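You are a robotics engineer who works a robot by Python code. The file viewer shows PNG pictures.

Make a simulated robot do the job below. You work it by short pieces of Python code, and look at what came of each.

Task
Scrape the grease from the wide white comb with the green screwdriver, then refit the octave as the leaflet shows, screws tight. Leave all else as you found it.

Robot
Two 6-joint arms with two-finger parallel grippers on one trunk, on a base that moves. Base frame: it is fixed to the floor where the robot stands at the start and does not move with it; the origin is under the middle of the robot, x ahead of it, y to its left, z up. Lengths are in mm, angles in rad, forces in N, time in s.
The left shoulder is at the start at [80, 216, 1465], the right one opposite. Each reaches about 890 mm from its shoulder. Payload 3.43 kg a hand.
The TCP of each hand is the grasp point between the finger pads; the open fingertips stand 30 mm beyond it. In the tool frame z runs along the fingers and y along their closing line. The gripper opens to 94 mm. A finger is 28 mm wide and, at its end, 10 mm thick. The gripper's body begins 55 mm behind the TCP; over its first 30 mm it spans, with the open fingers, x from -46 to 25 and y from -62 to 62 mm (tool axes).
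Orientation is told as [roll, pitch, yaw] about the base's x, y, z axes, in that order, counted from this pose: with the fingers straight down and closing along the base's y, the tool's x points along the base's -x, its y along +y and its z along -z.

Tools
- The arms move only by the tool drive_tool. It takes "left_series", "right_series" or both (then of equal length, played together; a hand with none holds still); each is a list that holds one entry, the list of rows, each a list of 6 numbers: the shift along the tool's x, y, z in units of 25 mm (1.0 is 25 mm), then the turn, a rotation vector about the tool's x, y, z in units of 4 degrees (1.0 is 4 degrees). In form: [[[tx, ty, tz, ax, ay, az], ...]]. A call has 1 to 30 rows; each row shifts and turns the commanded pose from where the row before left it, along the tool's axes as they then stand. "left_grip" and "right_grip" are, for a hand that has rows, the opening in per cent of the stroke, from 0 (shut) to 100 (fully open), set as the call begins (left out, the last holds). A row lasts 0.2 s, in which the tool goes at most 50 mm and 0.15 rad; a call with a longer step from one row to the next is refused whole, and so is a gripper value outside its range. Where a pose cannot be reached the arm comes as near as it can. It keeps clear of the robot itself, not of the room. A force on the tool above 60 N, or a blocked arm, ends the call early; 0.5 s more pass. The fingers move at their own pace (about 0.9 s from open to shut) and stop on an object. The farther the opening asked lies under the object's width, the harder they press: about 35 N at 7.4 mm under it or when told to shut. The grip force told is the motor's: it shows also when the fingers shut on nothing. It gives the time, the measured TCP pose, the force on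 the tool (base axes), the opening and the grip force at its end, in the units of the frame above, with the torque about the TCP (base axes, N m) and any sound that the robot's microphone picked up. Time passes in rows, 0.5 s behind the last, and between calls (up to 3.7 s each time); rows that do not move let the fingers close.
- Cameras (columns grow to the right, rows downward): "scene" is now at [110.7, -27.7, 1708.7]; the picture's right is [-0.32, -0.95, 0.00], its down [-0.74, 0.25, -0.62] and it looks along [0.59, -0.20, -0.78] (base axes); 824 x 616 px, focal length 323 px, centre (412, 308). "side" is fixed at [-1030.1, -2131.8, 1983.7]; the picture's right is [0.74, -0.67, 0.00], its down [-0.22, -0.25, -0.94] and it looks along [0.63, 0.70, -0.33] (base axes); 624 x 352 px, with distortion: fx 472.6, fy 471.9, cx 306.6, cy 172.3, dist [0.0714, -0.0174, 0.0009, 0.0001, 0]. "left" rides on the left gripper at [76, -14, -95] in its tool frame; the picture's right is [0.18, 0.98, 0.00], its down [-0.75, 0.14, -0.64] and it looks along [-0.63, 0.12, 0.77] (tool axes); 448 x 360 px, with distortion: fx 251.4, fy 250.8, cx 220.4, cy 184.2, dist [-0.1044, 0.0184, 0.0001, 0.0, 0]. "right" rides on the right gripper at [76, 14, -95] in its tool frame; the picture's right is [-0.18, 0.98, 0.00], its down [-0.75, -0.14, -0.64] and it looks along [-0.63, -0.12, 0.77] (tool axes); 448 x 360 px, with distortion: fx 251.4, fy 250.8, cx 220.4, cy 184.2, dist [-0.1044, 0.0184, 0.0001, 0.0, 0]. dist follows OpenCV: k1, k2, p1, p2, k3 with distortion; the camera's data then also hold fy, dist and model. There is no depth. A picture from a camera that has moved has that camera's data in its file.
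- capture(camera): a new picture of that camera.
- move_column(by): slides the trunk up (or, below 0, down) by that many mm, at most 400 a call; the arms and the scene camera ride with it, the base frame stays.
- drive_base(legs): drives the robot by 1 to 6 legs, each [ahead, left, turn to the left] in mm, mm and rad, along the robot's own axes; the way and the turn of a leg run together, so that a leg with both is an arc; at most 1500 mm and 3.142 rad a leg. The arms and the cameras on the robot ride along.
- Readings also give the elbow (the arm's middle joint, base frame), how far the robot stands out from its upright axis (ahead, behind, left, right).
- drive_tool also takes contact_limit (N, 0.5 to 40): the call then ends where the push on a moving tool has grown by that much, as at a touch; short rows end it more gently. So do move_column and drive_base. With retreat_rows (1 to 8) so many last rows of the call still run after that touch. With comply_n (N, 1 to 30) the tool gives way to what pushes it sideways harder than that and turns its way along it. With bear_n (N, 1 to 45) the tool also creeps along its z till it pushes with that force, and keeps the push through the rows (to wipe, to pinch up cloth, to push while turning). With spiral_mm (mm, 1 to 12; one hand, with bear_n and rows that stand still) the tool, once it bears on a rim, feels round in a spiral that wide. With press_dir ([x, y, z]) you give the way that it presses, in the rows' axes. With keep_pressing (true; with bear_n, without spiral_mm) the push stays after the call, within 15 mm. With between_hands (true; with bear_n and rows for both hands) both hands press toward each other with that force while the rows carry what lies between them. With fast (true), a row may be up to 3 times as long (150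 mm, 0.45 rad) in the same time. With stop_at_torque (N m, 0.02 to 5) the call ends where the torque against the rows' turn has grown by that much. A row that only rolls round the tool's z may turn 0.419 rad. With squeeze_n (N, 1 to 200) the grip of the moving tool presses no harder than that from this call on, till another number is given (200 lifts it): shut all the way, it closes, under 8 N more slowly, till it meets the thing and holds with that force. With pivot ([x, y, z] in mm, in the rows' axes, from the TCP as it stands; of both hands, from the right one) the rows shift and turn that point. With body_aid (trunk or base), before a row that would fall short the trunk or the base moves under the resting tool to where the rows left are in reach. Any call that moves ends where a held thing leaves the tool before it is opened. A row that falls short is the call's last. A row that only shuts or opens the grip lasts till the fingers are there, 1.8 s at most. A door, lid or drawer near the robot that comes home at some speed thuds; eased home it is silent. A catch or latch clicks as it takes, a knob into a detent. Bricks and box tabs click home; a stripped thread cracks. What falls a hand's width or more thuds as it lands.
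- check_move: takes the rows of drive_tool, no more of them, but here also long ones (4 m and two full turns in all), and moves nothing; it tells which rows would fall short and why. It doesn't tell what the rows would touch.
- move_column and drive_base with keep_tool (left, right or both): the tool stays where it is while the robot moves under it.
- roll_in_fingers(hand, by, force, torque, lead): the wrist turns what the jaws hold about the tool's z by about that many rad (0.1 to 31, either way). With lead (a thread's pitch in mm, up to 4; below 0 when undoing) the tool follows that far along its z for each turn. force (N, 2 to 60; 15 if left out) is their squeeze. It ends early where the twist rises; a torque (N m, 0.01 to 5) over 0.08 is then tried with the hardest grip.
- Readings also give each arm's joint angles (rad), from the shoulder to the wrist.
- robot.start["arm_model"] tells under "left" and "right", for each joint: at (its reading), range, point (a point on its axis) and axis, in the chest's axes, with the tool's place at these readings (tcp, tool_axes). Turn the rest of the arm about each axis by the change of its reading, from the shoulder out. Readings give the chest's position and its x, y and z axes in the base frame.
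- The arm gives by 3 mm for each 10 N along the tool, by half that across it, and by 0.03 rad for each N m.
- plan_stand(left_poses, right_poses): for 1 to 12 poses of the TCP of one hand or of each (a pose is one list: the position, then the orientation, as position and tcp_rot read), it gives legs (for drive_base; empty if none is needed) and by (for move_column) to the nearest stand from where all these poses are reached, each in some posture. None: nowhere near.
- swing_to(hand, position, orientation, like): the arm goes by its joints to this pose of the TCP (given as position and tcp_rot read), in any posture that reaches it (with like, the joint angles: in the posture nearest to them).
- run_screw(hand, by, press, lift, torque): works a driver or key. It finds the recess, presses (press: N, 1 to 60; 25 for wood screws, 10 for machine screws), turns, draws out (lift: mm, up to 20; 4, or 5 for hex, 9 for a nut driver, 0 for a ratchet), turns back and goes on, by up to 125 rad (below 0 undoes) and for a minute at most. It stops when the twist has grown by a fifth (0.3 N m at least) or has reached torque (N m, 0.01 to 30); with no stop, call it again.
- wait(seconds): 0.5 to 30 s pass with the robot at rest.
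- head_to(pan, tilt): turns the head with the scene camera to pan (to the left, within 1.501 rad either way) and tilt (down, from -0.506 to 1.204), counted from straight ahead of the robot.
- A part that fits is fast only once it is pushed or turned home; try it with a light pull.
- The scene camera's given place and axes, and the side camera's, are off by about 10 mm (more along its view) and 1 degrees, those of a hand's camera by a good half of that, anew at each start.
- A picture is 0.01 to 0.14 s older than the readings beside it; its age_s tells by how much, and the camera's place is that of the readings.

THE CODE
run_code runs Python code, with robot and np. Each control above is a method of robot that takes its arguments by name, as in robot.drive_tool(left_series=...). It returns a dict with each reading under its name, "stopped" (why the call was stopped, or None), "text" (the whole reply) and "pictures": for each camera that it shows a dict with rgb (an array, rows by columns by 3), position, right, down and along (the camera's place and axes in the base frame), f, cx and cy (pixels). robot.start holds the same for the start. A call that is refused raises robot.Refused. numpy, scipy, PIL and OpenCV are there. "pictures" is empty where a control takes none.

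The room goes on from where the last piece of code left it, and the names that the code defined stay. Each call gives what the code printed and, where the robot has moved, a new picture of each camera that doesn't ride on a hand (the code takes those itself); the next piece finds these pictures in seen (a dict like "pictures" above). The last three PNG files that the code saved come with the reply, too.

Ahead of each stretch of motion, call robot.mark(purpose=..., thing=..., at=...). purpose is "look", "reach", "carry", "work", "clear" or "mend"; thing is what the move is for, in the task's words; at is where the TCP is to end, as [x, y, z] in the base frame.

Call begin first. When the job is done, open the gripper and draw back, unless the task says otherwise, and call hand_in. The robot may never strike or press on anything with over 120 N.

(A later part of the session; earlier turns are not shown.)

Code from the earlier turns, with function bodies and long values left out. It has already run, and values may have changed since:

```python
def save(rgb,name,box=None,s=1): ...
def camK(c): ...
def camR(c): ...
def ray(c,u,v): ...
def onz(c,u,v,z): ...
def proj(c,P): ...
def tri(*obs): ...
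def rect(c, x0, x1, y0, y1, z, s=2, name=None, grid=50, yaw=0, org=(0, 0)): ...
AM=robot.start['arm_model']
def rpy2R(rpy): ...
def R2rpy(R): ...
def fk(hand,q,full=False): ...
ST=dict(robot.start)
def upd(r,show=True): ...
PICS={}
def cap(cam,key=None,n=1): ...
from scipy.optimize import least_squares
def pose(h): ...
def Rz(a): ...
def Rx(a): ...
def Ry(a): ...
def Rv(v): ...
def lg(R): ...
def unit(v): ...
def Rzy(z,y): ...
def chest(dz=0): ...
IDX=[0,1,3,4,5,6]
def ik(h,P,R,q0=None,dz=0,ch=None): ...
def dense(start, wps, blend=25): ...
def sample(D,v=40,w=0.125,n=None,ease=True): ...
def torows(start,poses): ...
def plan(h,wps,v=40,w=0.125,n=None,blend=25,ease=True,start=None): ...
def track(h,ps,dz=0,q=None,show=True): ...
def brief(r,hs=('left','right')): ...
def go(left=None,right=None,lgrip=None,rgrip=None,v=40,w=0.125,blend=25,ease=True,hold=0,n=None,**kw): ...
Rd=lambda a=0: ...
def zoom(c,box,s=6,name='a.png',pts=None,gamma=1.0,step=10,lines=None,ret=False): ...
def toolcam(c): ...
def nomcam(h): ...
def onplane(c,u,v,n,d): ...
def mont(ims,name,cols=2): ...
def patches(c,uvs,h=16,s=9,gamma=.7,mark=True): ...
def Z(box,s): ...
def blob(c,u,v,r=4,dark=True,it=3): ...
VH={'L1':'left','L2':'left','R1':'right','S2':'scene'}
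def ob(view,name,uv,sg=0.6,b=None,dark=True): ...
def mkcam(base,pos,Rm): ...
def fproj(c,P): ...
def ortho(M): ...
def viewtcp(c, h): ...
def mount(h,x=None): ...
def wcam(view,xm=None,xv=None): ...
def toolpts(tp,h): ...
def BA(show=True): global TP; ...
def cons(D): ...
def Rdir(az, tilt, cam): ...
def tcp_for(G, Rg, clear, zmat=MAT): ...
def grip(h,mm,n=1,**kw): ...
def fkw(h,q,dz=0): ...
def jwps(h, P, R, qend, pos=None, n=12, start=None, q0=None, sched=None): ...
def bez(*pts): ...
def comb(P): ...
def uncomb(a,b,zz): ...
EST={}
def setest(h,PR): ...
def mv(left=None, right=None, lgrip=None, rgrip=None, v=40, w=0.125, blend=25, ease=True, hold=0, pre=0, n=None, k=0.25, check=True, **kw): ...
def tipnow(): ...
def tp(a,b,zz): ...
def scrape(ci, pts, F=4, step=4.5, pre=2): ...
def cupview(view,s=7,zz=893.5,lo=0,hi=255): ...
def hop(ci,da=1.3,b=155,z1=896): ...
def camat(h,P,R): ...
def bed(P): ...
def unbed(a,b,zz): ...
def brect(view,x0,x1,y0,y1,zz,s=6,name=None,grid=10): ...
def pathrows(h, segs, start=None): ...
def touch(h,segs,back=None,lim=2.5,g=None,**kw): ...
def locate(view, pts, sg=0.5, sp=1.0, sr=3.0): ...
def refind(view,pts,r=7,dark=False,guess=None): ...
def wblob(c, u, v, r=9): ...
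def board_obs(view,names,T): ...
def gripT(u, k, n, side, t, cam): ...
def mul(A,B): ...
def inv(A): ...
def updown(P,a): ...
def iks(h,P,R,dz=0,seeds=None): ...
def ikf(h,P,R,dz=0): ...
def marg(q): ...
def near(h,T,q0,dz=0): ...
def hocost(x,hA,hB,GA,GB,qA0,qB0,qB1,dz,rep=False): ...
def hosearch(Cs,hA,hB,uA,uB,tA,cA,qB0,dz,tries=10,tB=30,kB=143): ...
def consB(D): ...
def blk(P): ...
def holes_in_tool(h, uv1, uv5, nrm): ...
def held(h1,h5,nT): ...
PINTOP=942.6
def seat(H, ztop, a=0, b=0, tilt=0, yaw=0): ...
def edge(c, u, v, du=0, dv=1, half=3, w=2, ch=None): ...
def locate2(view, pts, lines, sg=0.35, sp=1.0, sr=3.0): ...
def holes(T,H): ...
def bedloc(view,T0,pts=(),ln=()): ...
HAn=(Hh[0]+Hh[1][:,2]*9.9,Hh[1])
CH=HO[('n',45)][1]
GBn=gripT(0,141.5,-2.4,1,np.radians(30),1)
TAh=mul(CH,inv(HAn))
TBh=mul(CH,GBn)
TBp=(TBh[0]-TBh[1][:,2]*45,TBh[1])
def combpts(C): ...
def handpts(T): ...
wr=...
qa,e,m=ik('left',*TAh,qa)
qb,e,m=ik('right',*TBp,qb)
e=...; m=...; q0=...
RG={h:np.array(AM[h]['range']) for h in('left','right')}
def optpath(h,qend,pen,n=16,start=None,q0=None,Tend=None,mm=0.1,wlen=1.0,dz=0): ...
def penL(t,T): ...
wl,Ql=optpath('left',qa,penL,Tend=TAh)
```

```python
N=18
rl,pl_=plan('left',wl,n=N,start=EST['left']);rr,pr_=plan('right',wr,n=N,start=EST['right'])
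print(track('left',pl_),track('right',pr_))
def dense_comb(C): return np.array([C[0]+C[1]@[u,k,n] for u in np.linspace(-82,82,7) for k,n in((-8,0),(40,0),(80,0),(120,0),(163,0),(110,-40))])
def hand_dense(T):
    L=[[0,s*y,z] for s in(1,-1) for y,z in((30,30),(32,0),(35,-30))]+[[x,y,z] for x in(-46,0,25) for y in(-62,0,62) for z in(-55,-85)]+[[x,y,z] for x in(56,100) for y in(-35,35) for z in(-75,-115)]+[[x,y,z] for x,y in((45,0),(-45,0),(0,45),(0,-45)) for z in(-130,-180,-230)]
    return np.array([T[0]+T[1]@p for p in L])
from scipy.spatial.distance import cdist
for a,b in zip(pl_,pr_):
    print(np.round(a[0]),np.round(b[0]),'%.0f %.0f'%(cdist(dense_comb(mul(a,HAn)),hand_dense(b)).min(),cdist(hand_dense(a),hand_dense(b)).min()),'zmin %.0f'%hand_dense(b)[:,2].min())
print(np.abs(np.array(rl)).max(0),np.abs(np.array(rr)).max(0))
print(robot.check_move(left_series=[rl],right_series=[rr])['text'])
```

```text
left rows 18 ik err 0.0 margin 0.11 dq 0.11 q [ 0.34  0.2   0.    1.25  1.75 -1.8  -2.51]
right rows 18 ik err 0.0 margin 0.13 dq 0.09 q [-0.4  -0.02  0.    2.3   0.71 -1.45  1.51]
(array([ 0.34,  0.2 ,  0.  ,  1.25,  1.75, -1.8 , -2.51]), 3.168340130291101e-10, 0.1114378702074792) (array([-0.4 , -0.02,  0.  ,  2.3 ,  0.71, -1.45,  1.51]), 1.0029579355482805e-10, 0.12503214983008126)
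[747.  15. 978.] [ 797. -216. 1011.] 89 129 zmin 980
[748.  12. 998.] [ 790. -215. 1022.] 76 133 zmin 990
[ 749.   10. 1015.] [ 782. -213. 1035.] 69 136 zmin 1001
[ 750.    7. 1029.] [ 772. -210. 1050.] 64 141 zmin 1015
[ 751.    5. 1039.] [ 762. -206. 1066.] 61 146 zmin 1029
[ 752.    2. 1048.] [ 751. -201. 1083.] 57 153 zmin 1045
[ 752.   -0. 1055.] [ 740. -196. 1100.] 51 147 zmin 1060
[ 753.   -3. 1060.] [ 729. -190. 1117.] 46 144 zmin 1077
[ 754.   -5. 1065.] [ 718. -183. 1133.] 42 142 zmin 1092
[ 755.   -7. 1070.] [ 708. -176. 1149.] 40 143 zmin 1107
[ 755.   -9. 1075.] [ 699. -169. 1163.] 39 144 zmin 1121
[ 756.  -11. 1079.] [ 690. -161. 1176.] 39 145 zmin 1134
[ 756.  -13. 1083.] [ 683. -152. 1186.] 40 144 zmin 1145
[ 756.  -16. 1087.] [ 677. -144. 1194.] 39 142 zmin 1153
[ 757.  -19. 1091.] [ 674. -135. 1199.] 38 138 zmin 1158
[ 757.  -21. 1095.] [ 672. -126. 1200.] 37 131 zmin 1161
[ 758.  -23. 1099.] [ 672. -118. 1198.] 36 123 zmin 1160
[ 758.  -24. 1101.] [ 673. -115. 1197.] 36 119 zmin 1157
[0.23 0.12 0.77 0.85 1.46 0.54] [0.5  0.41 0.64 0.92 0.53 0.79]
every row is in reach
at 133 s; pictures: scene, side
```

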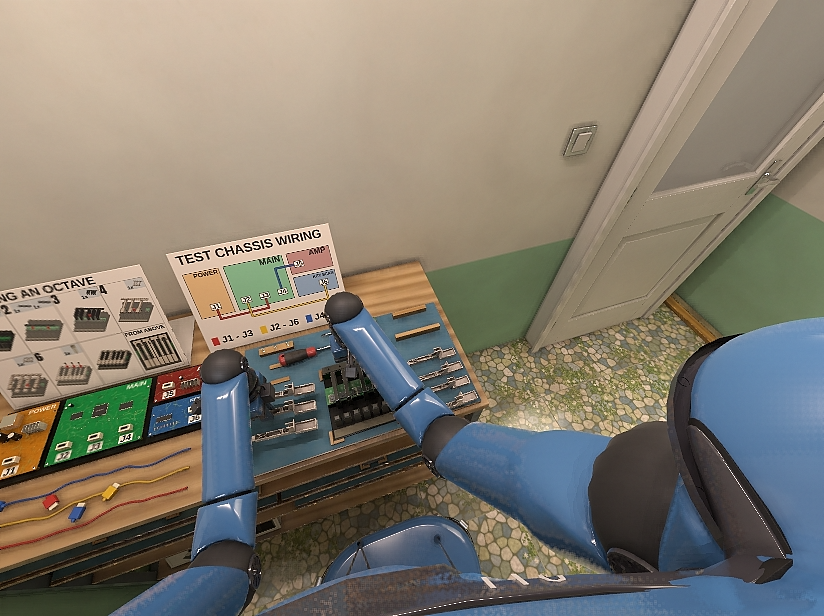

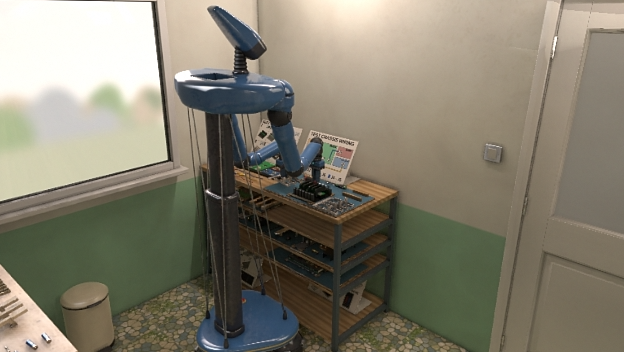

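```python
robot.mark(purpose='carry',thing='narrow white comb (hand-over to turn it right side up)',at=[float(x) for x in TAh[0]])
r=mv(left=wl,right=wr,rgrip=42,n=18)
c=cap('right','ho1',3);VH['ho1']='right';c2=cap('left','ho1l',3);VH['ho1l']='left'
mont([zoom(c,(0,0,448,360),2,ret=True,step=20),zoom(c2,(0,0,448,360),2,ret=True,step=20)],'a.png')
```

```text
left P [757.6, -24.0, 1102.2] rot [1.836, -0.686, -3.126] F [1.0, 0.7, 0.2] M [0.02, -0.04, -0.01] gap 11.6 grip 35.0 q [0.339, 0.208, 0.0, 1.244, 1.752, -1.806, -2.512]
right P [670.5, -115.8, 1198.5] rot [0.986, 0.467, -0.551] F [0.1, 0.3, -1.1] M [0.02, -0.04, -0.01] gap 42.1 grip 0.1 q [-0.403, -0.019, 0.0, 2.306, 0.71, -1.456, 1.513]
t 137.6 chest [269.9, -211.5, 1482.0] stopped None ["left joints allow a turn about the tool's z of: [0.349, -5.411]", "right joints allow a turn about the tool's z of: [1.396, -4.363]"]
 miss left [-0.64 -0.39  1.54] [ 0.   -0.03  0.01]
 miss right [-2.13 -0.5   1.16] [-0.08  0.15  0.2 ]
at 138 s; pictures: scene, side, a.png
```

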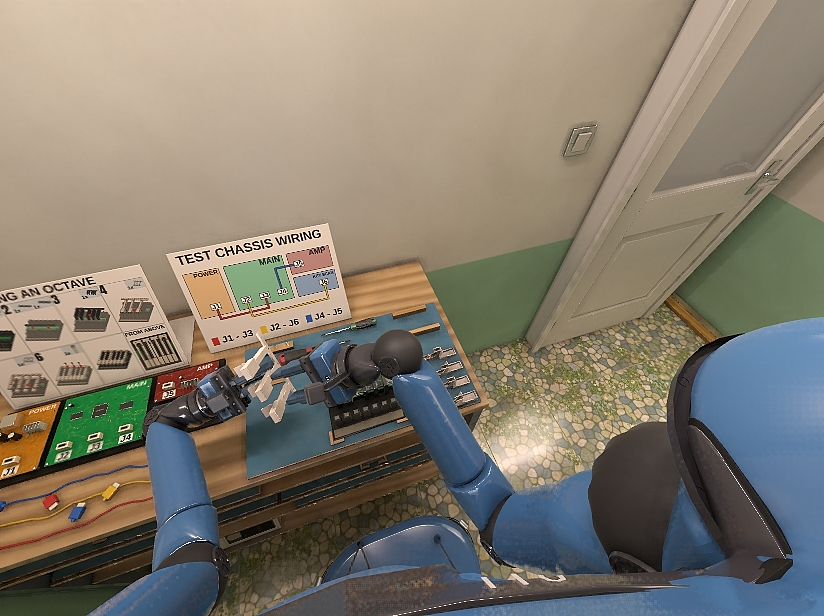

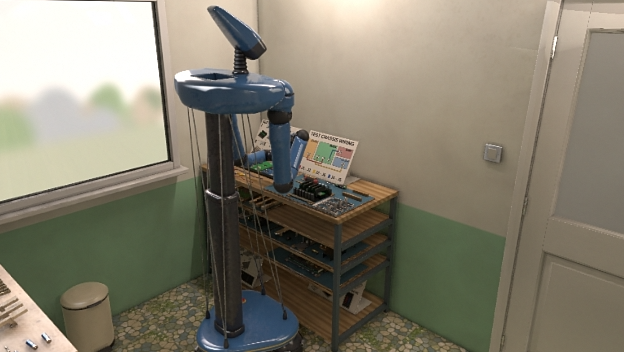

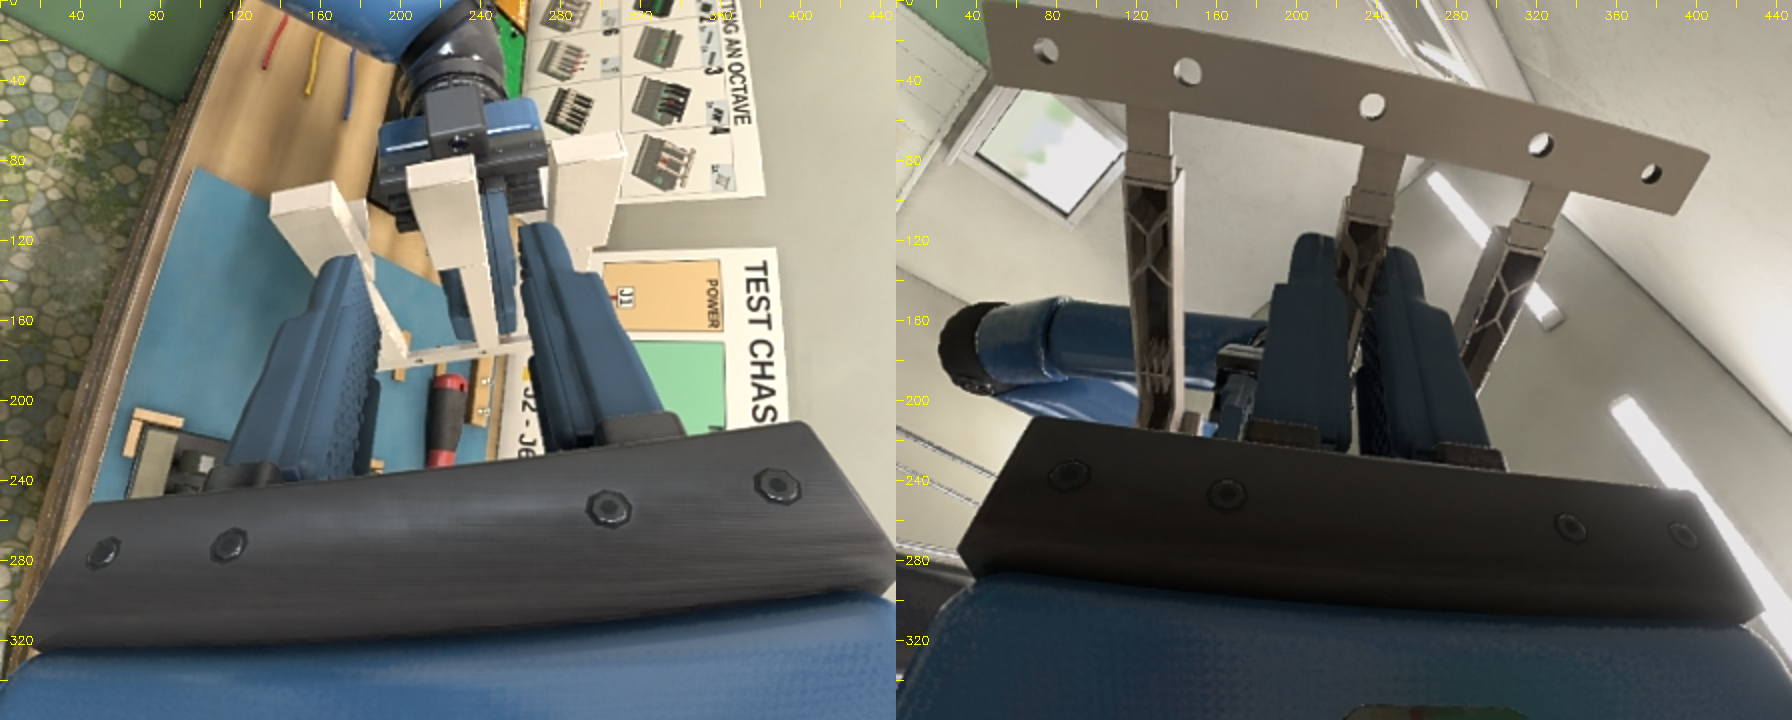

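```python
cR=wcam('ho1');cL=wcam('ho1l');Cn=mul(cL['T'],HAn)
def cw(C,p): return C[0]+np.atleast_2d(np.array(p,float))@C[1].T
def headlines(c,C,us=(46.8,0,-46.8),k0=113,k1=163,hw=11.25,d=-10):
    L=[]
    for u in us:
        L.append(fproj(c,cw(C,[[u-hw,k0,0],[u+hw,k0,0],[u+hw,k1,0],[u-hw,k1,0],[u-hw,k0,0]])))
        L.append(fproj(c,cw(C,[[u-hw,k1,0],[u-hw,k1,d],[u+hw,k1,d],[u+hw,k1,0]])))
    return L
box=(120,50,330,200)
a=zoom(PICS['ho1'],box,5,ret=True,lines=headlines(cR,Cn),pts=fproj(cR,cw(Cn,[[u,0,-6.9] for u in(70,40,0,-40,-70)])),gamma=2)
b=zoom(PICS['ho1'],box,5,ret=True,gamma=3)
mont([a,b],'a.png',cols=1)
```

```text
at 138 s; pictures: a.png
```

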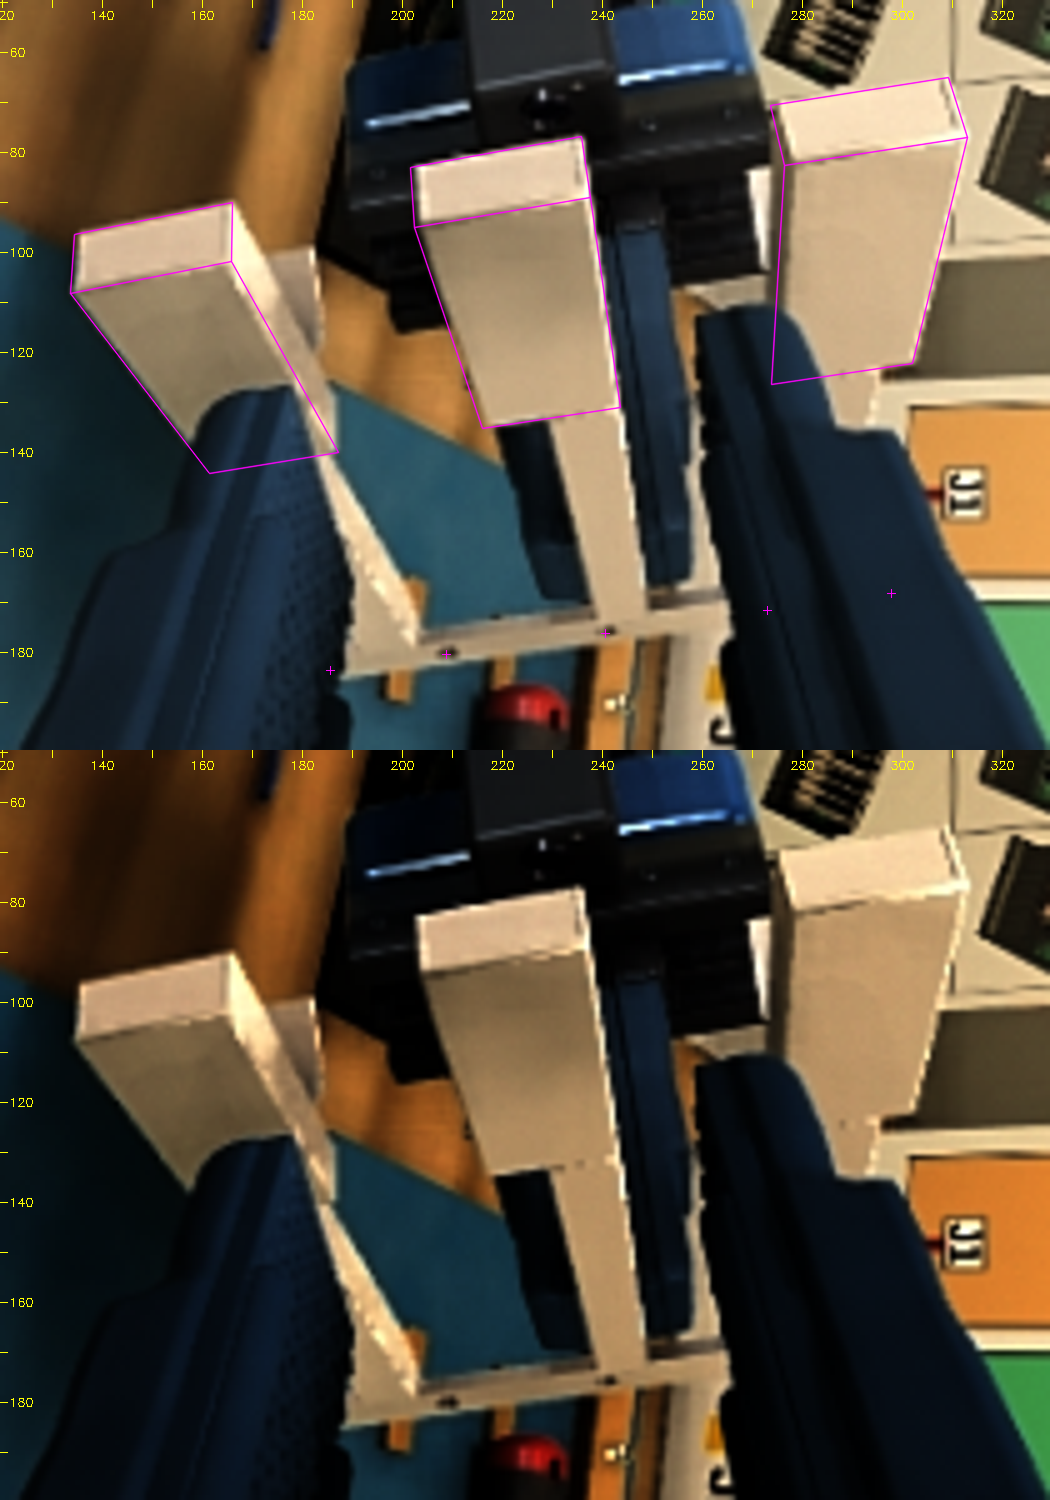

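```python
TB=mul(Cn,GBn)
# correct for the gap between my commanded estimate and the measured pose
dP=EST['right'][0]-cR['T'][0];print(dP,np.degrees(lg(EST['right'][1]@cR['T'][1].T)),TB[0]-TBh[0])
TBc=(TB[0]+0.5*dP,TB[1])
robot.mark(purpose='reach',thing='narrow white comb (middle key head)',at=[float(x) for x in TB[0]])
r=mv(right=[TBc],rgrip=34,v=16,n=5,hold=1)
c=cap('right','ho2',3);VH['ho2']='right';c2=cap('left','ho2l',3);VH['ho2l']='left'
cR=wcam('ho2');cL=wcam('ho2l');Cn=mul(cL['T'],HAn)
print('tool in comb',mul(inv(Cn),cR['T']),GBn)
mont([zoom(c,(100,60,360,260),4,ret=True,step=20,lines=headlines(cR,Cn),gamma=1.5),zoom(c2,(100,60,360,260),4,ret=True,step=20)],'a.png')
```

```text
[ 1.86  1.31 -0.73] [ 0.09 -0.06 -0.13] [-0.84 -0.35  1.12]
right P [682.3, -77.7, 1176.6] rot [0.986, 0.467, -0.551] F [-0.4, 0.5, -0.3] M [0.0, -0.01, 0.0] gap 34.1 grip 0.1 q [-0.492, 0.021, 0.0, 2.18, 0.654, -1.344, 1.513]
t 139.0 chest [270.1, -211.3, 1482.0] stopped None ["right joints allow a turn about the tool's z of: [1.396, -4.363]"]
 miss right [-0.73 -0.52  0.6 ] [-0.14  0.2   0.19]
tool in comb (array([  0.32, 155.95,  23.43]), array([[-0.  ,  1.  , -0.  ],
       [ 0.87, -0.  , -0.5 ],
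       [-0.5 , -0.  , -0.87]])) (array([  0.  , 156.15,  22.97]), array([[ 0.  ,  1.  ,  0.  ],
       [ 0.87,  0.  , -0.5 ],
       [-0.5 ,  0.  , -0.87]]))
at 139 s; pictures: scene, side
```

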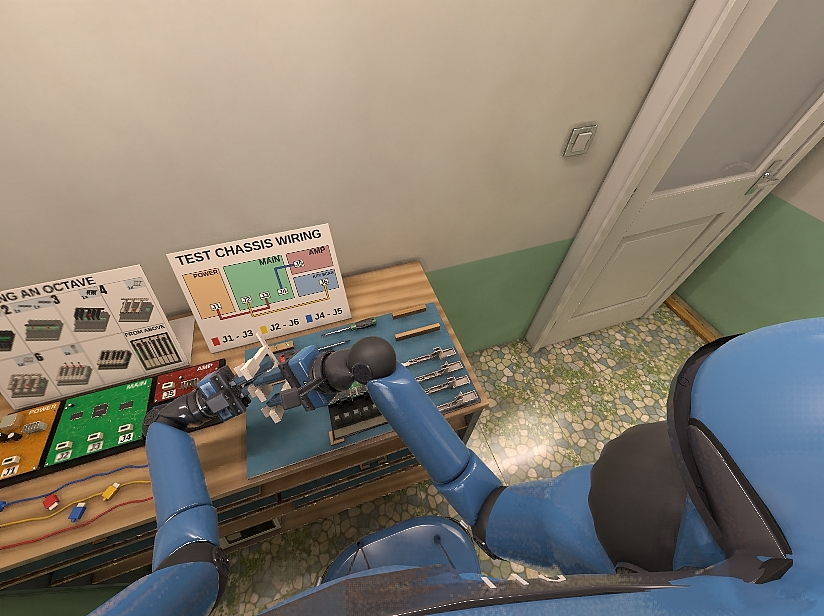

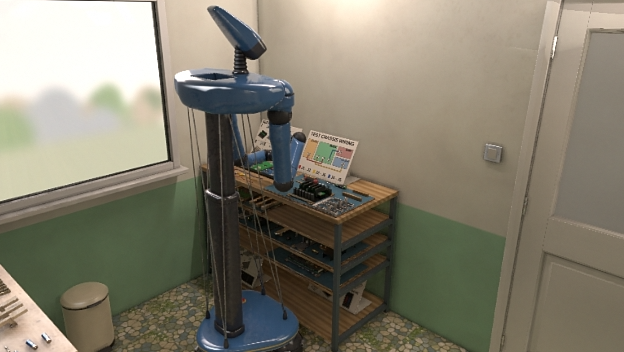

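```python
mont([zoom(c,(100,60,360,260),3,ret=True,step=20,lines=headlines(cR,Cn),gamma=1.5),zoom(c2,(100,60,360,260),3,ret=True,step=20)],'b.png')
```

```text
at 139 s; pictures: b.png
```

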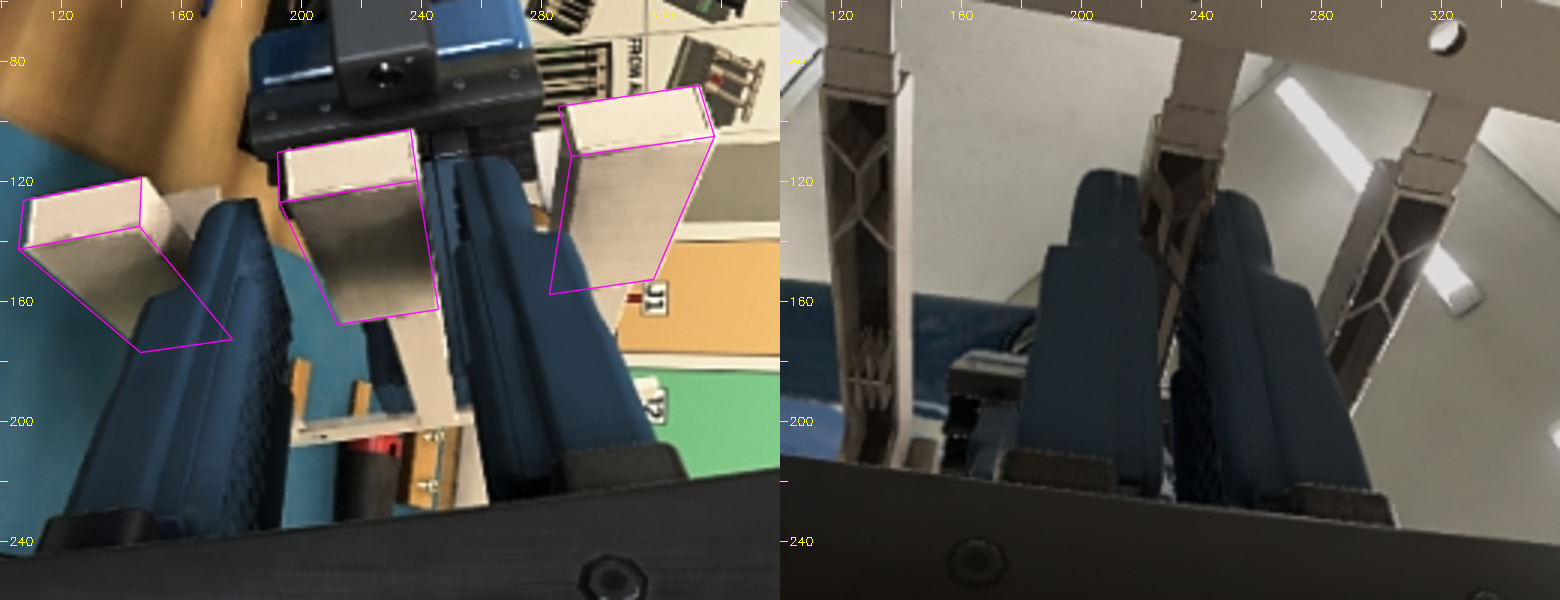

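```python
Tn=(EST['right'][0]-Cn[1][:,2]*1.6-Cn[1][:,0]*0.2,EST['right'][1])
r=mv(right=[Tn],rgrip=0,n=1,hold=3,squeeze_n=200,k=0.1)
brief(r)
c=cap('right','ho3',3);VH['ho3']='right'
cR=wcam('ho3')
mont([zoom(c,(100,60,360,260),3,ret=True,step=20,lines=headlines(cR,Cn),gamma=1.5),zoom(c,(100,60,360,260),3,ret=True,step=20,gamma=0.8)],'b.png')
```

```text
right P [681.7, -78.4, 1176.5] rot [0.989, 0.467, -0.553] F [-0.3, 0.3, 0.6] M [0.07, -0.05, -0.01] gap 21.6 grip 35.0 q [-0.497, 0.023, 0.0, 2.178, 0.651, -1.339, 1.513]
t 139.9 chest [269.9, -211.6, 1482.0] stopped None ['left_mean force: [-0.66, -0.28, -1.2]', 'right_mean force: [0.78, 0.29, 0.39]', "right joints allow a turn about the tool's z of: [1.396, -4.363]"]
 miss right [-0.74 -2.58  0.82] [ 0.03  0.07 -0.05]
left P [757.4, -24.1, 1102.1] rot [1.832, -0.686, -3.126] F [-1.2, -0.3, -1.9] M [0.04, -0.11, 0.01] gap 11.6 grip 35.2 q [0.339, 0.208, 0.0, 1.246, 1.751, -1.806, -2.513]
right P [681.7, -78.4, 1176.5] rot [0.989, 0.467, -0.553] F [-0.3, 0.3, 0.6] M [0.07, -0.05, -0.01] gap 21.6 grip 35.0 q [-0.497, 0.023, 0.0, 2.178, 0.651, -1.339, 1.513]
t 139.9 chest [269.9, -211.6, 1482.0] stopped None ['left_mean force: [-0.66, -0.28, -1.2]', 'right_mean force: [0.78, 0.29, 0.39]', "right joints allow a turn about the tool's z of: [1.396, -4.363]"]
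at 140 s; pictures: scene, side, b.png
```

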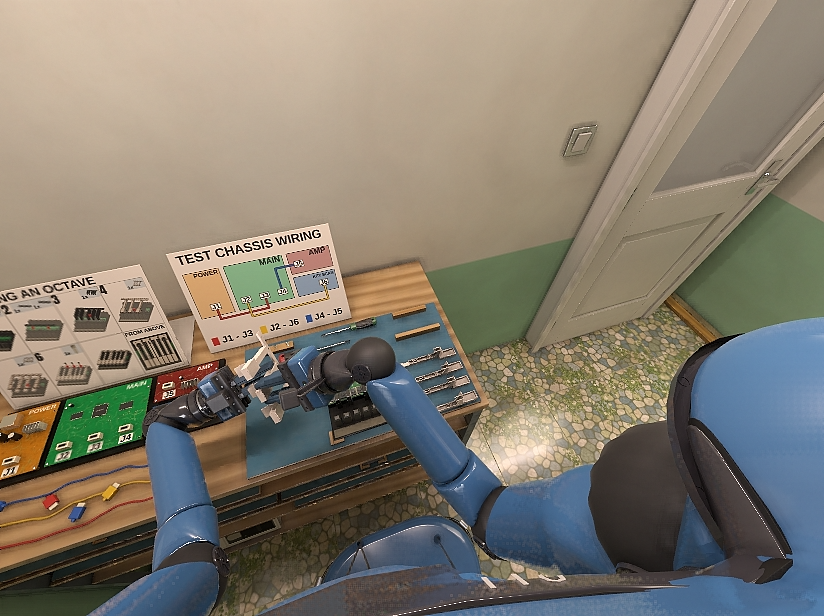

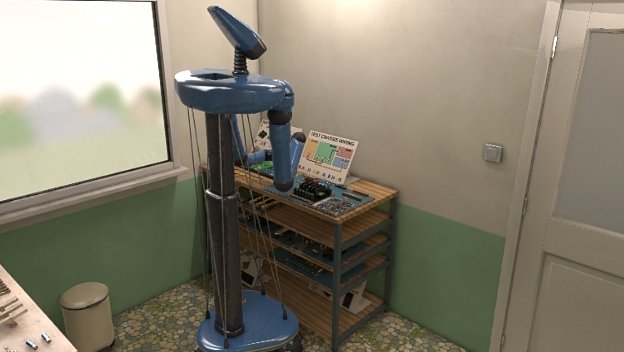

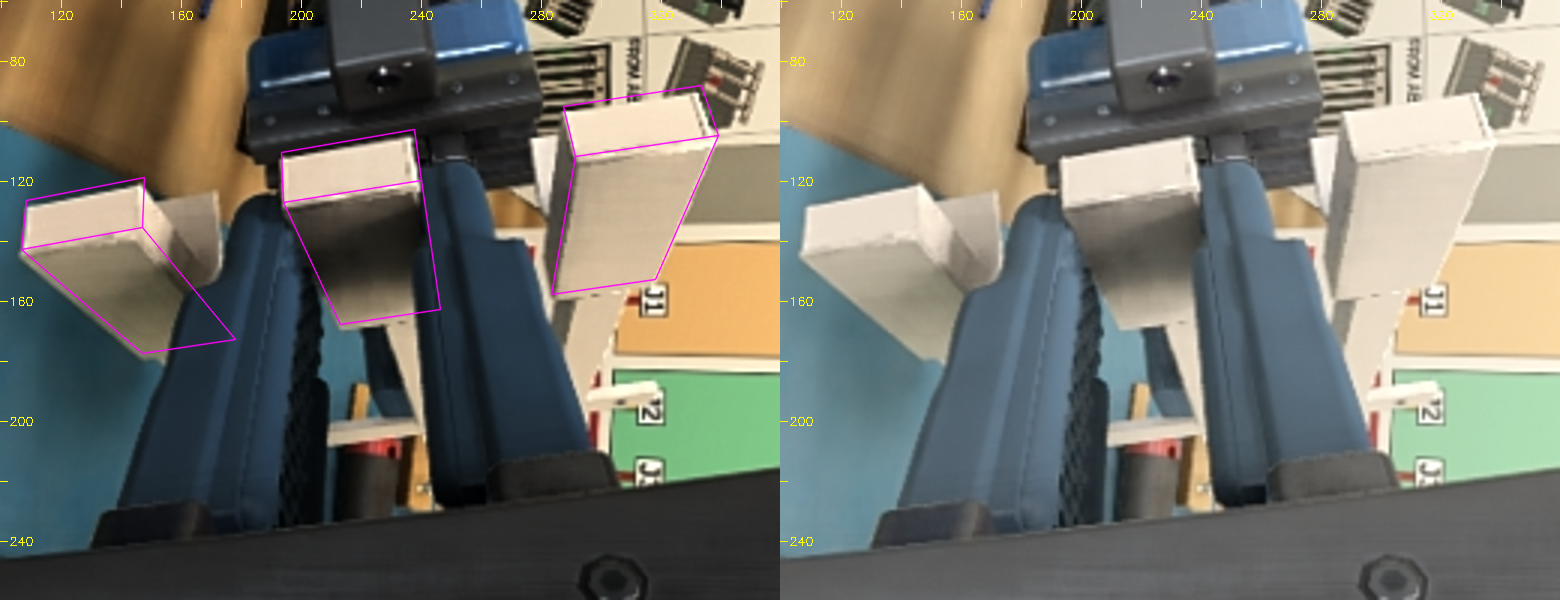

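```python
P,R=EST['left'];Pb=P-R[:,2]*60
robot.mark(purpose='clear',thing='narrow white comb (left hand lets go)',at=[float(x) for x in Pb])
r=mv(left=[(Pb,R)],lgrip=30,pre=2,v=25,n=4)
brief(r,['right'])
c=cap('right','ho4',4);VH['ho4']='right';c2=cap('left','ho4l',4);VH['ho4l']='left'
cR=wcam('ho4');cL=wcam('ho4l')
mont([zoom(c,(100,60,360,260),3,ret=True,step=20,lines=headlines(cR,Cn),gamma=1.5),zoom(c2,(90,0,350,200),3,ret=True,step=20,gamma=0.8,pts=fproj(cL,cw(Cn,[[u,0,-9.9] for u in(70,40,0,-40,-70)])))],'b.png')
```

```text
left P [747.6, 34.9, 1090.0] rot [1.834, -0.686, -3.126] F [-0.2, 0.0, 1.1] M [0.04, 0.01, -0.01] gap 30.4 grip 0.0 q [0.469, 0.271, 0.0, 1.121, 1.719, -1.946, -2.555]
t 142.0 chest [269.9, -211.5, 1482.0] stopped None ["left joints allow a turn about the tool's z of: [0.349, -5.585]"]
 miss left [0.38 0.86 1.12] [ 0.09 -0.02 -0.06]
right P [681.4, -78.5, 1176.1] rot [0.986, 0.466, -0.553] F [-1.2, 0.2, -0.2] M [0.0, -0.02, -0.02] gap 21.6 grip 35.3 q [-0.497, 0.023, 0.0, 2.176, 0.651, -1.342, 1.515]
t 142.0 chest [269.9, -211.5, 1482.0] stopped None ["left joints allow a turn about the tool's z of: [0.349, -5.585]"]
at 142 s; pictures: scene, side, b.png
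```

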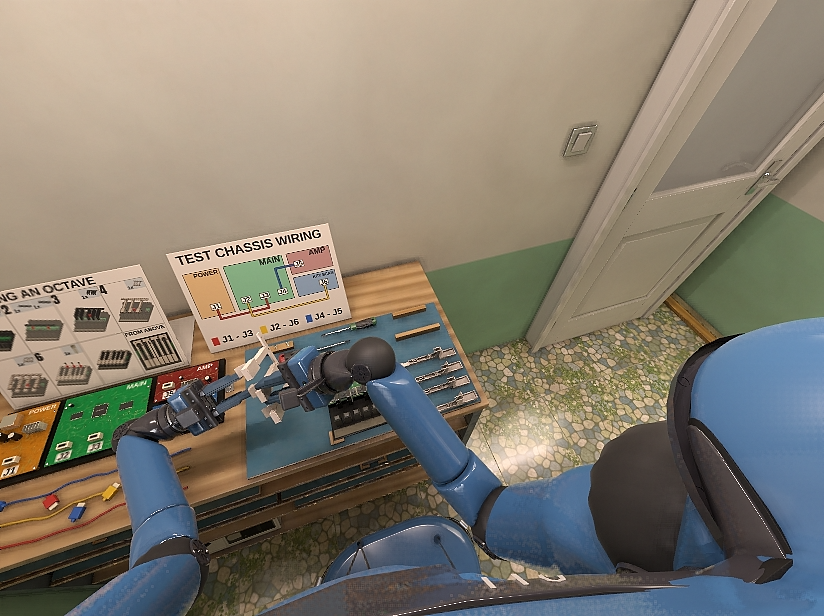

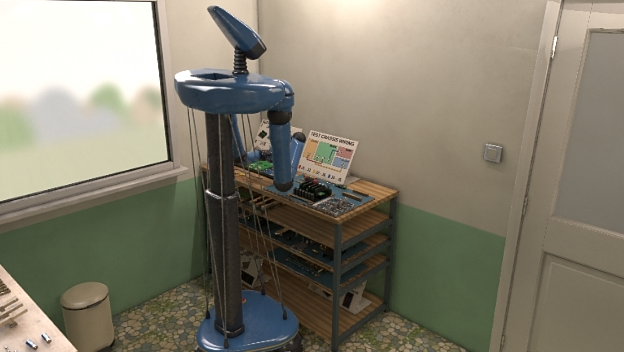

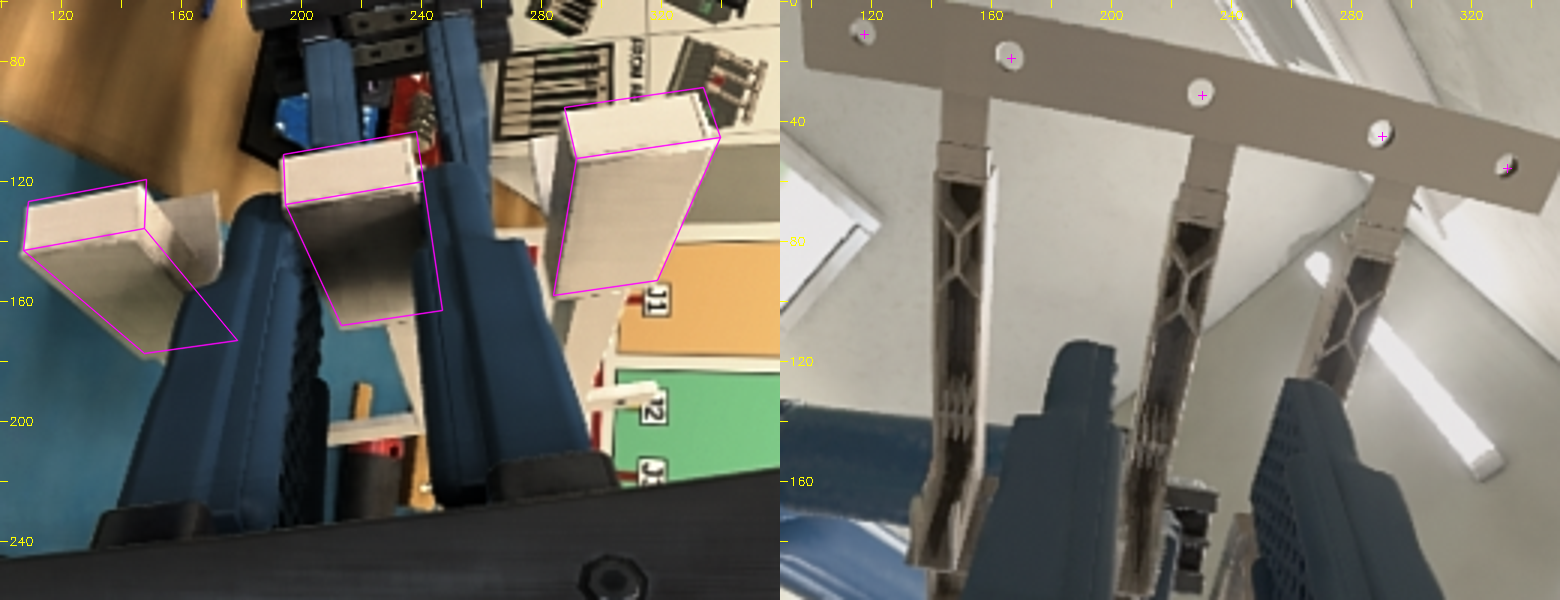

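```python
box=(100,80,340,220)
zoom(PICS['ho4'],box,7,'a.png',gamma=3.5)
zoom(PICS['ho4'],(280,175,330,205),20,'b.png',gamma=3,step=5)
```

```text
at 142 s; pictures: a.png, b.png
```

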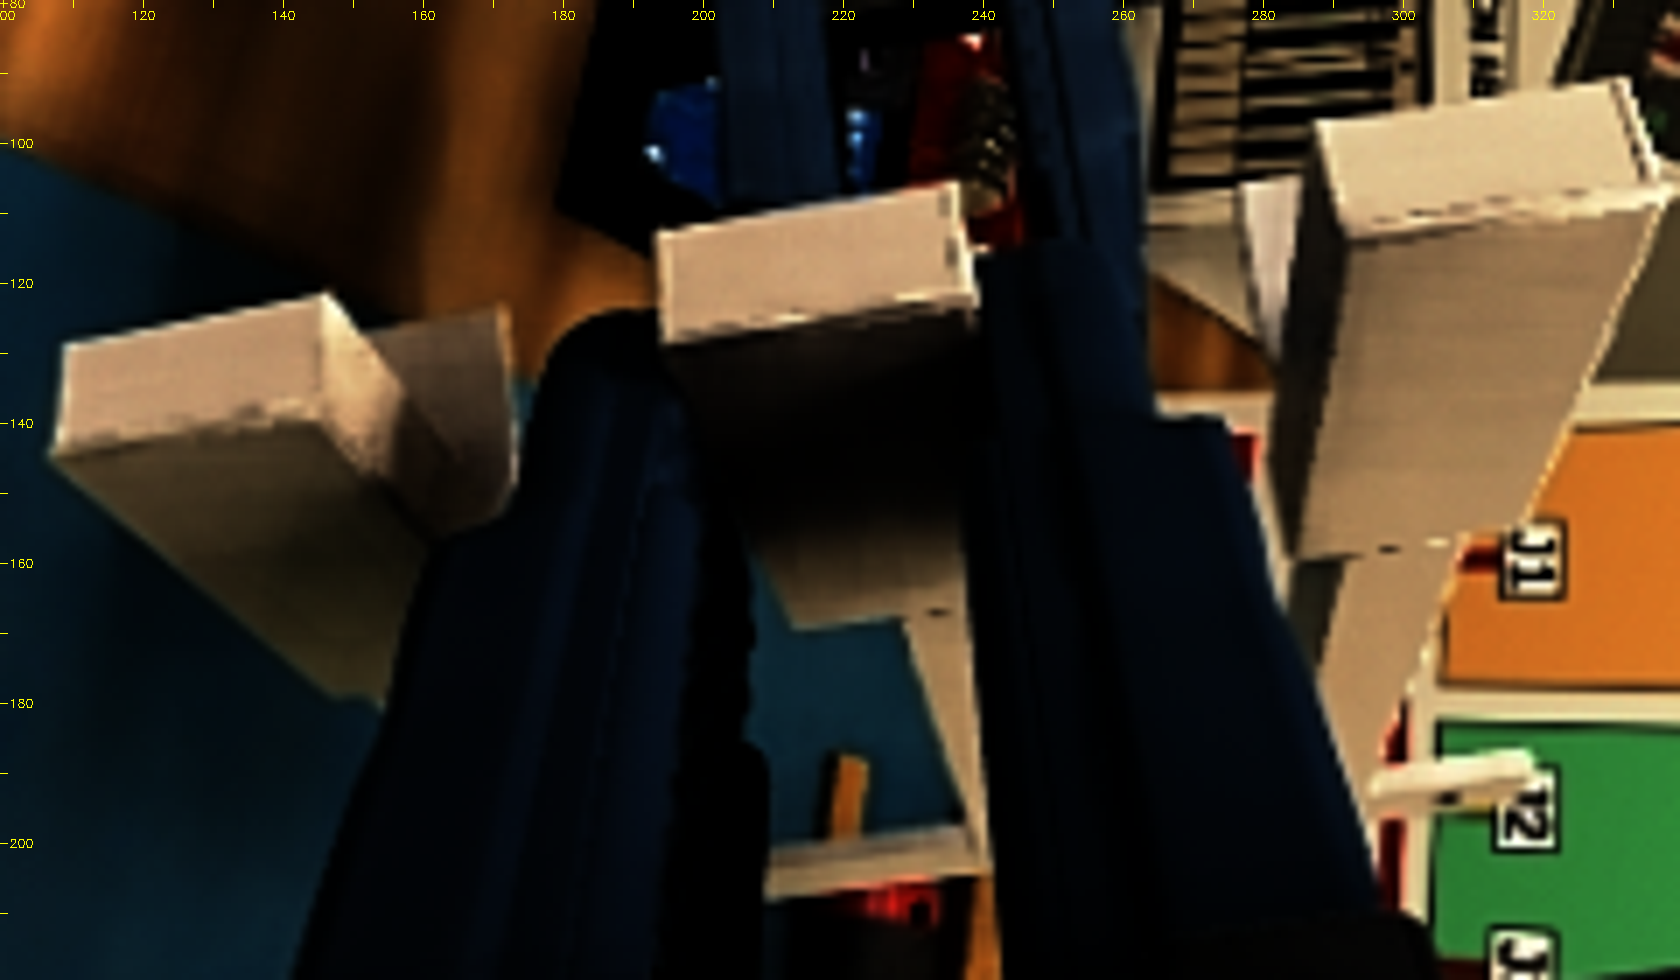

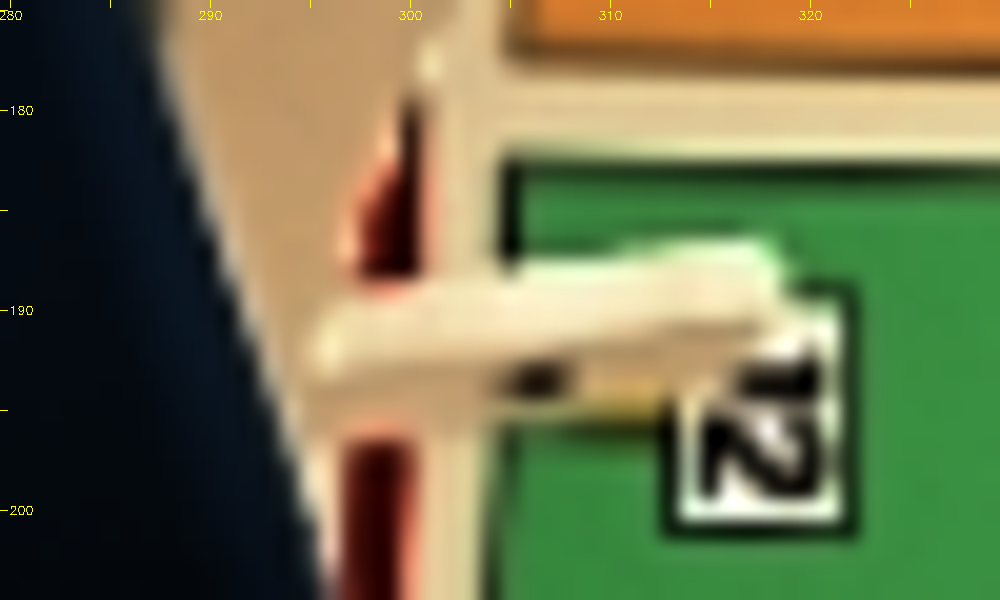

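```python
z7=Z((100,80),7)
obsn=[(46.8,1,1,1,z7(64,345)),(46.8,-1,1,1,z7(328,294)),(0,1,1,1,z7(657,232)),(0,-1,1,1,z7(958,182)),(-46.8,1,1,1,z7(1315,122)),(-46.8,-1,1,1,z7(1622,80)),
      (46.8,1,1,0,z7(50,456)),(0,1,1,0,z7(660,344)),(0,-1,1,0,z7(978,302)),(-46.8,1,1,0,z7(1343,236)),
      (46.8,1,0,0,z7(332,697)),(0,1,0,0,z7(795,630)),(-46.8,1,0,0,z7(1285,562)),(-46.8,-1,0,0,z7(1527,528))]
m=mount('right');H0=mul(inv(cR['T']),Cn)
def pert(T,x): return (T[0]+T[1]@x[:3]+ (T[1]-T[1]@Rv(x[3:6]/1000))@np.array([0,145,0]),T[1]@Rv(x[3:6]/1000))
hl=[wblob(PICS['ho4l'],*uv,r=7) for uv in fproj(cL,cw(Cn,[[u,0,-8.4] for u in(70,40,0,-40,-70)]))]
def f(x):
    H=pert(H0,x);hw,d,k1,k0=11.25+x[6],10+x[7],163+x[8],113+x[9]
    W=[[u+s*hw,k1 if fr else k0,-d if bo else 0] for u,s,fr,bo,uv in obsn]
    r1=(fproj(m,cw(H,W))-np.array([o[4] for o in obsn])).ravel()/0.5
    r2=(fproj(m,cw(H,[[-70,0,-6.9]]))[0]-[306.3,193.6])/0.3
    return np.r_[r1,r2,x[:3]/1.5,x[3:6]/6,x[6:]/[.3,.5,.5,.7]]
s=least_squares(f,np.zeros(10));print(s.x,np.round(s.fun[:30]*0.5,1),np.sqrt(np.diag(np.linalg.inv(s.jac.T@s.jac))))
Cn_t=pert(H0,s.x);print('tool in comb',inv(Cn_t))
Hn=(cw(Cn_t,[0,0,-6.9])[0],Cn_t[1]);print(Hn)
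Tseat=seat(Hn,933.1);print(Tseat,near('right',Tseat,None))
Th=seat(Hn,PINTOP+3+3.5);print(Th[0])
# left waiting pose
zt=unit([0,-.707,-.707]);xt=np.array([-1.,0,0]);RW=np.array([xt,np.cross(zt,xt),zt]).T
pin=unbed(0,70,940);camp=pin+205*unit([-.2,.72,.62]);PW=camp-RW@mount('left')['position']
print(PW,[q for q in ikf('left',PW,RW)],fproj(camat('left',PW,RW),[unbed(0,b,940) for b in(70,0,-70)]))
```

```text
[   -7.54    53.77   -41.46  -382.76 -1771.42  1075.24     0.1     -5.06   -67.27   -39.05] [ 13.    7.6  30.3  -1.4  21.6  -3.4   3.6  -3.2 -27.9   0.2 -57.8   2.5   5.6  -3.1  12.1 -15.4  -7.6 -16.7 -39.5 -13.   -2.2  32.3  11.4  -8.1
 -18.5 -23.4 -40.2 -26.4  26.1  40.6] [0.18 0.46 0.26 1.97 3.68 2.47 0.11 0.15 0.29 0.26]
tool in comb (array([ 6.04, 67.93,  7.28]), array([[ 0.29, -0.47, -0.84],
       [ 0.88, -0.21,  0.42],
       [-0.37, -0.86,  0.35]]))
(array([-56.61,  29.  , -28.39]), array([[ 0.29,  0.88, -0.37],
       [-0.47, -0.21, -0.86],
       [-0.84,  0.42,  0.35]]))
(array([ 773.86, -203.51,  947.28]), array([[-0.9 ,  0.24, -0.36],
       [ 0.23, -0.45, -0.86],
       [-0.37, -0.86,  0.35]])) None
[ 773.86 -203.51  963.28]
[867.84 -39.26 988.93] [array([ 0.12,  0.57,  0.  ,  0.91, -2.37,  1.64,  2.95]), array([ 0.12,  0.57,  0.  ,  0.91,  0.77, -1.64, -0.19])] [[186.6   48.07]
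 [136.32  32.7 ]
 [101.74  22.73]]
at 142 s; pictures: none, as the robot has not moved
```

```python
def f(x):
    H=pert(H0,x);hw,d,k1,k0=11.25+x[6],10+x[7],163+x[8],113+x[9]
    W=[[-(u+s*hw),k1 if fr else k0,-d if bo else 0] for u,s,fr,bo,uv in obsn]
    r1=(fproj(m,cw(H,W))-np.array([o[4] for o in obsn])).ravel()/0.5
    r2=(fproj(m,cw(H,[[70,0,-6.9]]))[0]-[306.3,193.6])/0.3
    return np.r_[r1,r2,x[:3]/1.5,x[3:6]/6,x[6:]/[.3,.5,.5,.7]]
s=least_squares(f,np.zeros(10));print(s.x,np.round(s.fun[:30]*0.5,1),np.sqrt(np.diag(np.linalg.inv(s.jac.T@s.jac))))
Cn_t=pert(H0,s.x);print('tool in comb',inv(Cn_t))
Hn=(cw(Cn_t,[0,0,-6.9])[0],Cn_t[1]);print(Hn)
Tseat=seat(Hn,933.1);print(Tseat,near('right',Tseat,None))
Th=seat(Hn,PINTOP+3+3.5);print(Th[0])
print('left cam holes vs', [np.round(np.array(a)-b,1) for a,b in zip(hl,fproj(cL,cw(mul(cR['T'],Cn_t),[[u,0,-8.4] for u in(-70,-40,0,40,70)])))])
print(hl, fproj(cL,cw(mul(cR['T'],Cn_t),[[u,0,-8.4] for u in(70,40,0,-40,-70)])))
```

```text
[-0.7  -0.15  0.82 -0.2   2.09 -0.38 -0.31 -0.15 -0.03 -0.4 ] [-0.2 -0.1  0.2 -0.2 -0.2  0.1 -0.  -0.2 -0.2  0.3  0.9 -0.3  0.1  0.2  0.3  0.6 -0.6 -0.7 -0.2  0.6  0.5 -0.1  0.  -0.1  0.3 -0.5 -0.6 -0.3 -0.2
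  0.4] [0.08 0.44 0.16 2.32 2.18 1.67 0.08 0.17 0.41 0.45]
tool in comb (array([  0.06, 156.48,  22.36]), array([[ 0.  ,  1.  , -0.  ],
       [ 0.87, -0.  , -0.5 ],
       [-0.5 , -0.  , -0.87]]))
(array([-120.86,    0.3 ,  103.61]), array([[ 0.  ,  0.87, -0.5 ],
       [ 1.  , -0.  , -0.  ],
       [-0.  , -0.5 , -0.87]]))
(array([ 685.93, -215.55,  962.36]), array([[-0.86, -0.07,  0.5 ],
       [-0.06,  1.  ,  0.03],
       [-0.5 , -0.  , -0.87]])) [-0.67 -0.16  0.    1.92 -0.33 -1.34  0.68]
[ 685.93 -215.55  978.36]
left cam holes vs [array([213. ,  44.2]), array([123.3,  25.7]), array([0.6, 0. ]), array([-122.3,  -26. ]), array([-212.2,  -44.6])]
[(np.float64(330.7677400722022), np.float64(54.299506137184125)), (np.float64(289.2957435535147), np.float64(43.86135641116214)), (np.float64(229.61043606982048), np.float64(30.422253746993157)), (np.float64(166.14605962560663), np.float64(17.83842221889911)), (np.float64(117.56145595217166), np.float64(9.721645858976615))] [[329.79  54.3 ]
 [288.49  43.85]
 [229.02  30.38]
 [166.03  18.12]
 [117.81  10.05]]
at 142 s; pictures: none, as the robot has not moved
```

```python
print(list(PICS.keys()))
```

```text
['S1', 'L1', 'L2', 'L3', 'S2', 'R1', 'S3', 'R2', 'S4', 'R3', 'R4', 'R5', 'R6', 'L4', 'L5', 'R7', 'S5', 'R8', 'R9', 'S6', 'R10', 'S7', 'R11', 'S8', 'R12', 'S9', 'S10', 'R13', 'S11', 'R14', 'S12', 'L6', 'R15', 'L7', 'R16', 'R17', 'L8', 'R18', 'L9', 'R19', 'L10', 'L11', 'L12', 'L13', 'L14', 'L15', 'R20', 'L16', 'S13', 'R21', 'R22', 'R23', 'R24', 'R25', 'R26', 'R27', 'R28', 'L17', 'L18', 'R29', 'L19', 'R30', 'ho1', 'ho1l', 'ho2', 'ho2l', 'ho3', 'ho4', 'ho4l']
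at 142 s; pictures: none, as the robot has not moved
```

```python
mont([zoom(PICS[k],(0,0,448,260),2,ret=True,step=0,gamma=0.8) for k in('R24','R26','R30','L17','L18','L19')],'a.png')
zoom(PICS['ho4l'],(100,60,330,240),6,'b.png',gamma=0.7)
```

```text
at 142 s; pictures: a.png, b.png
```

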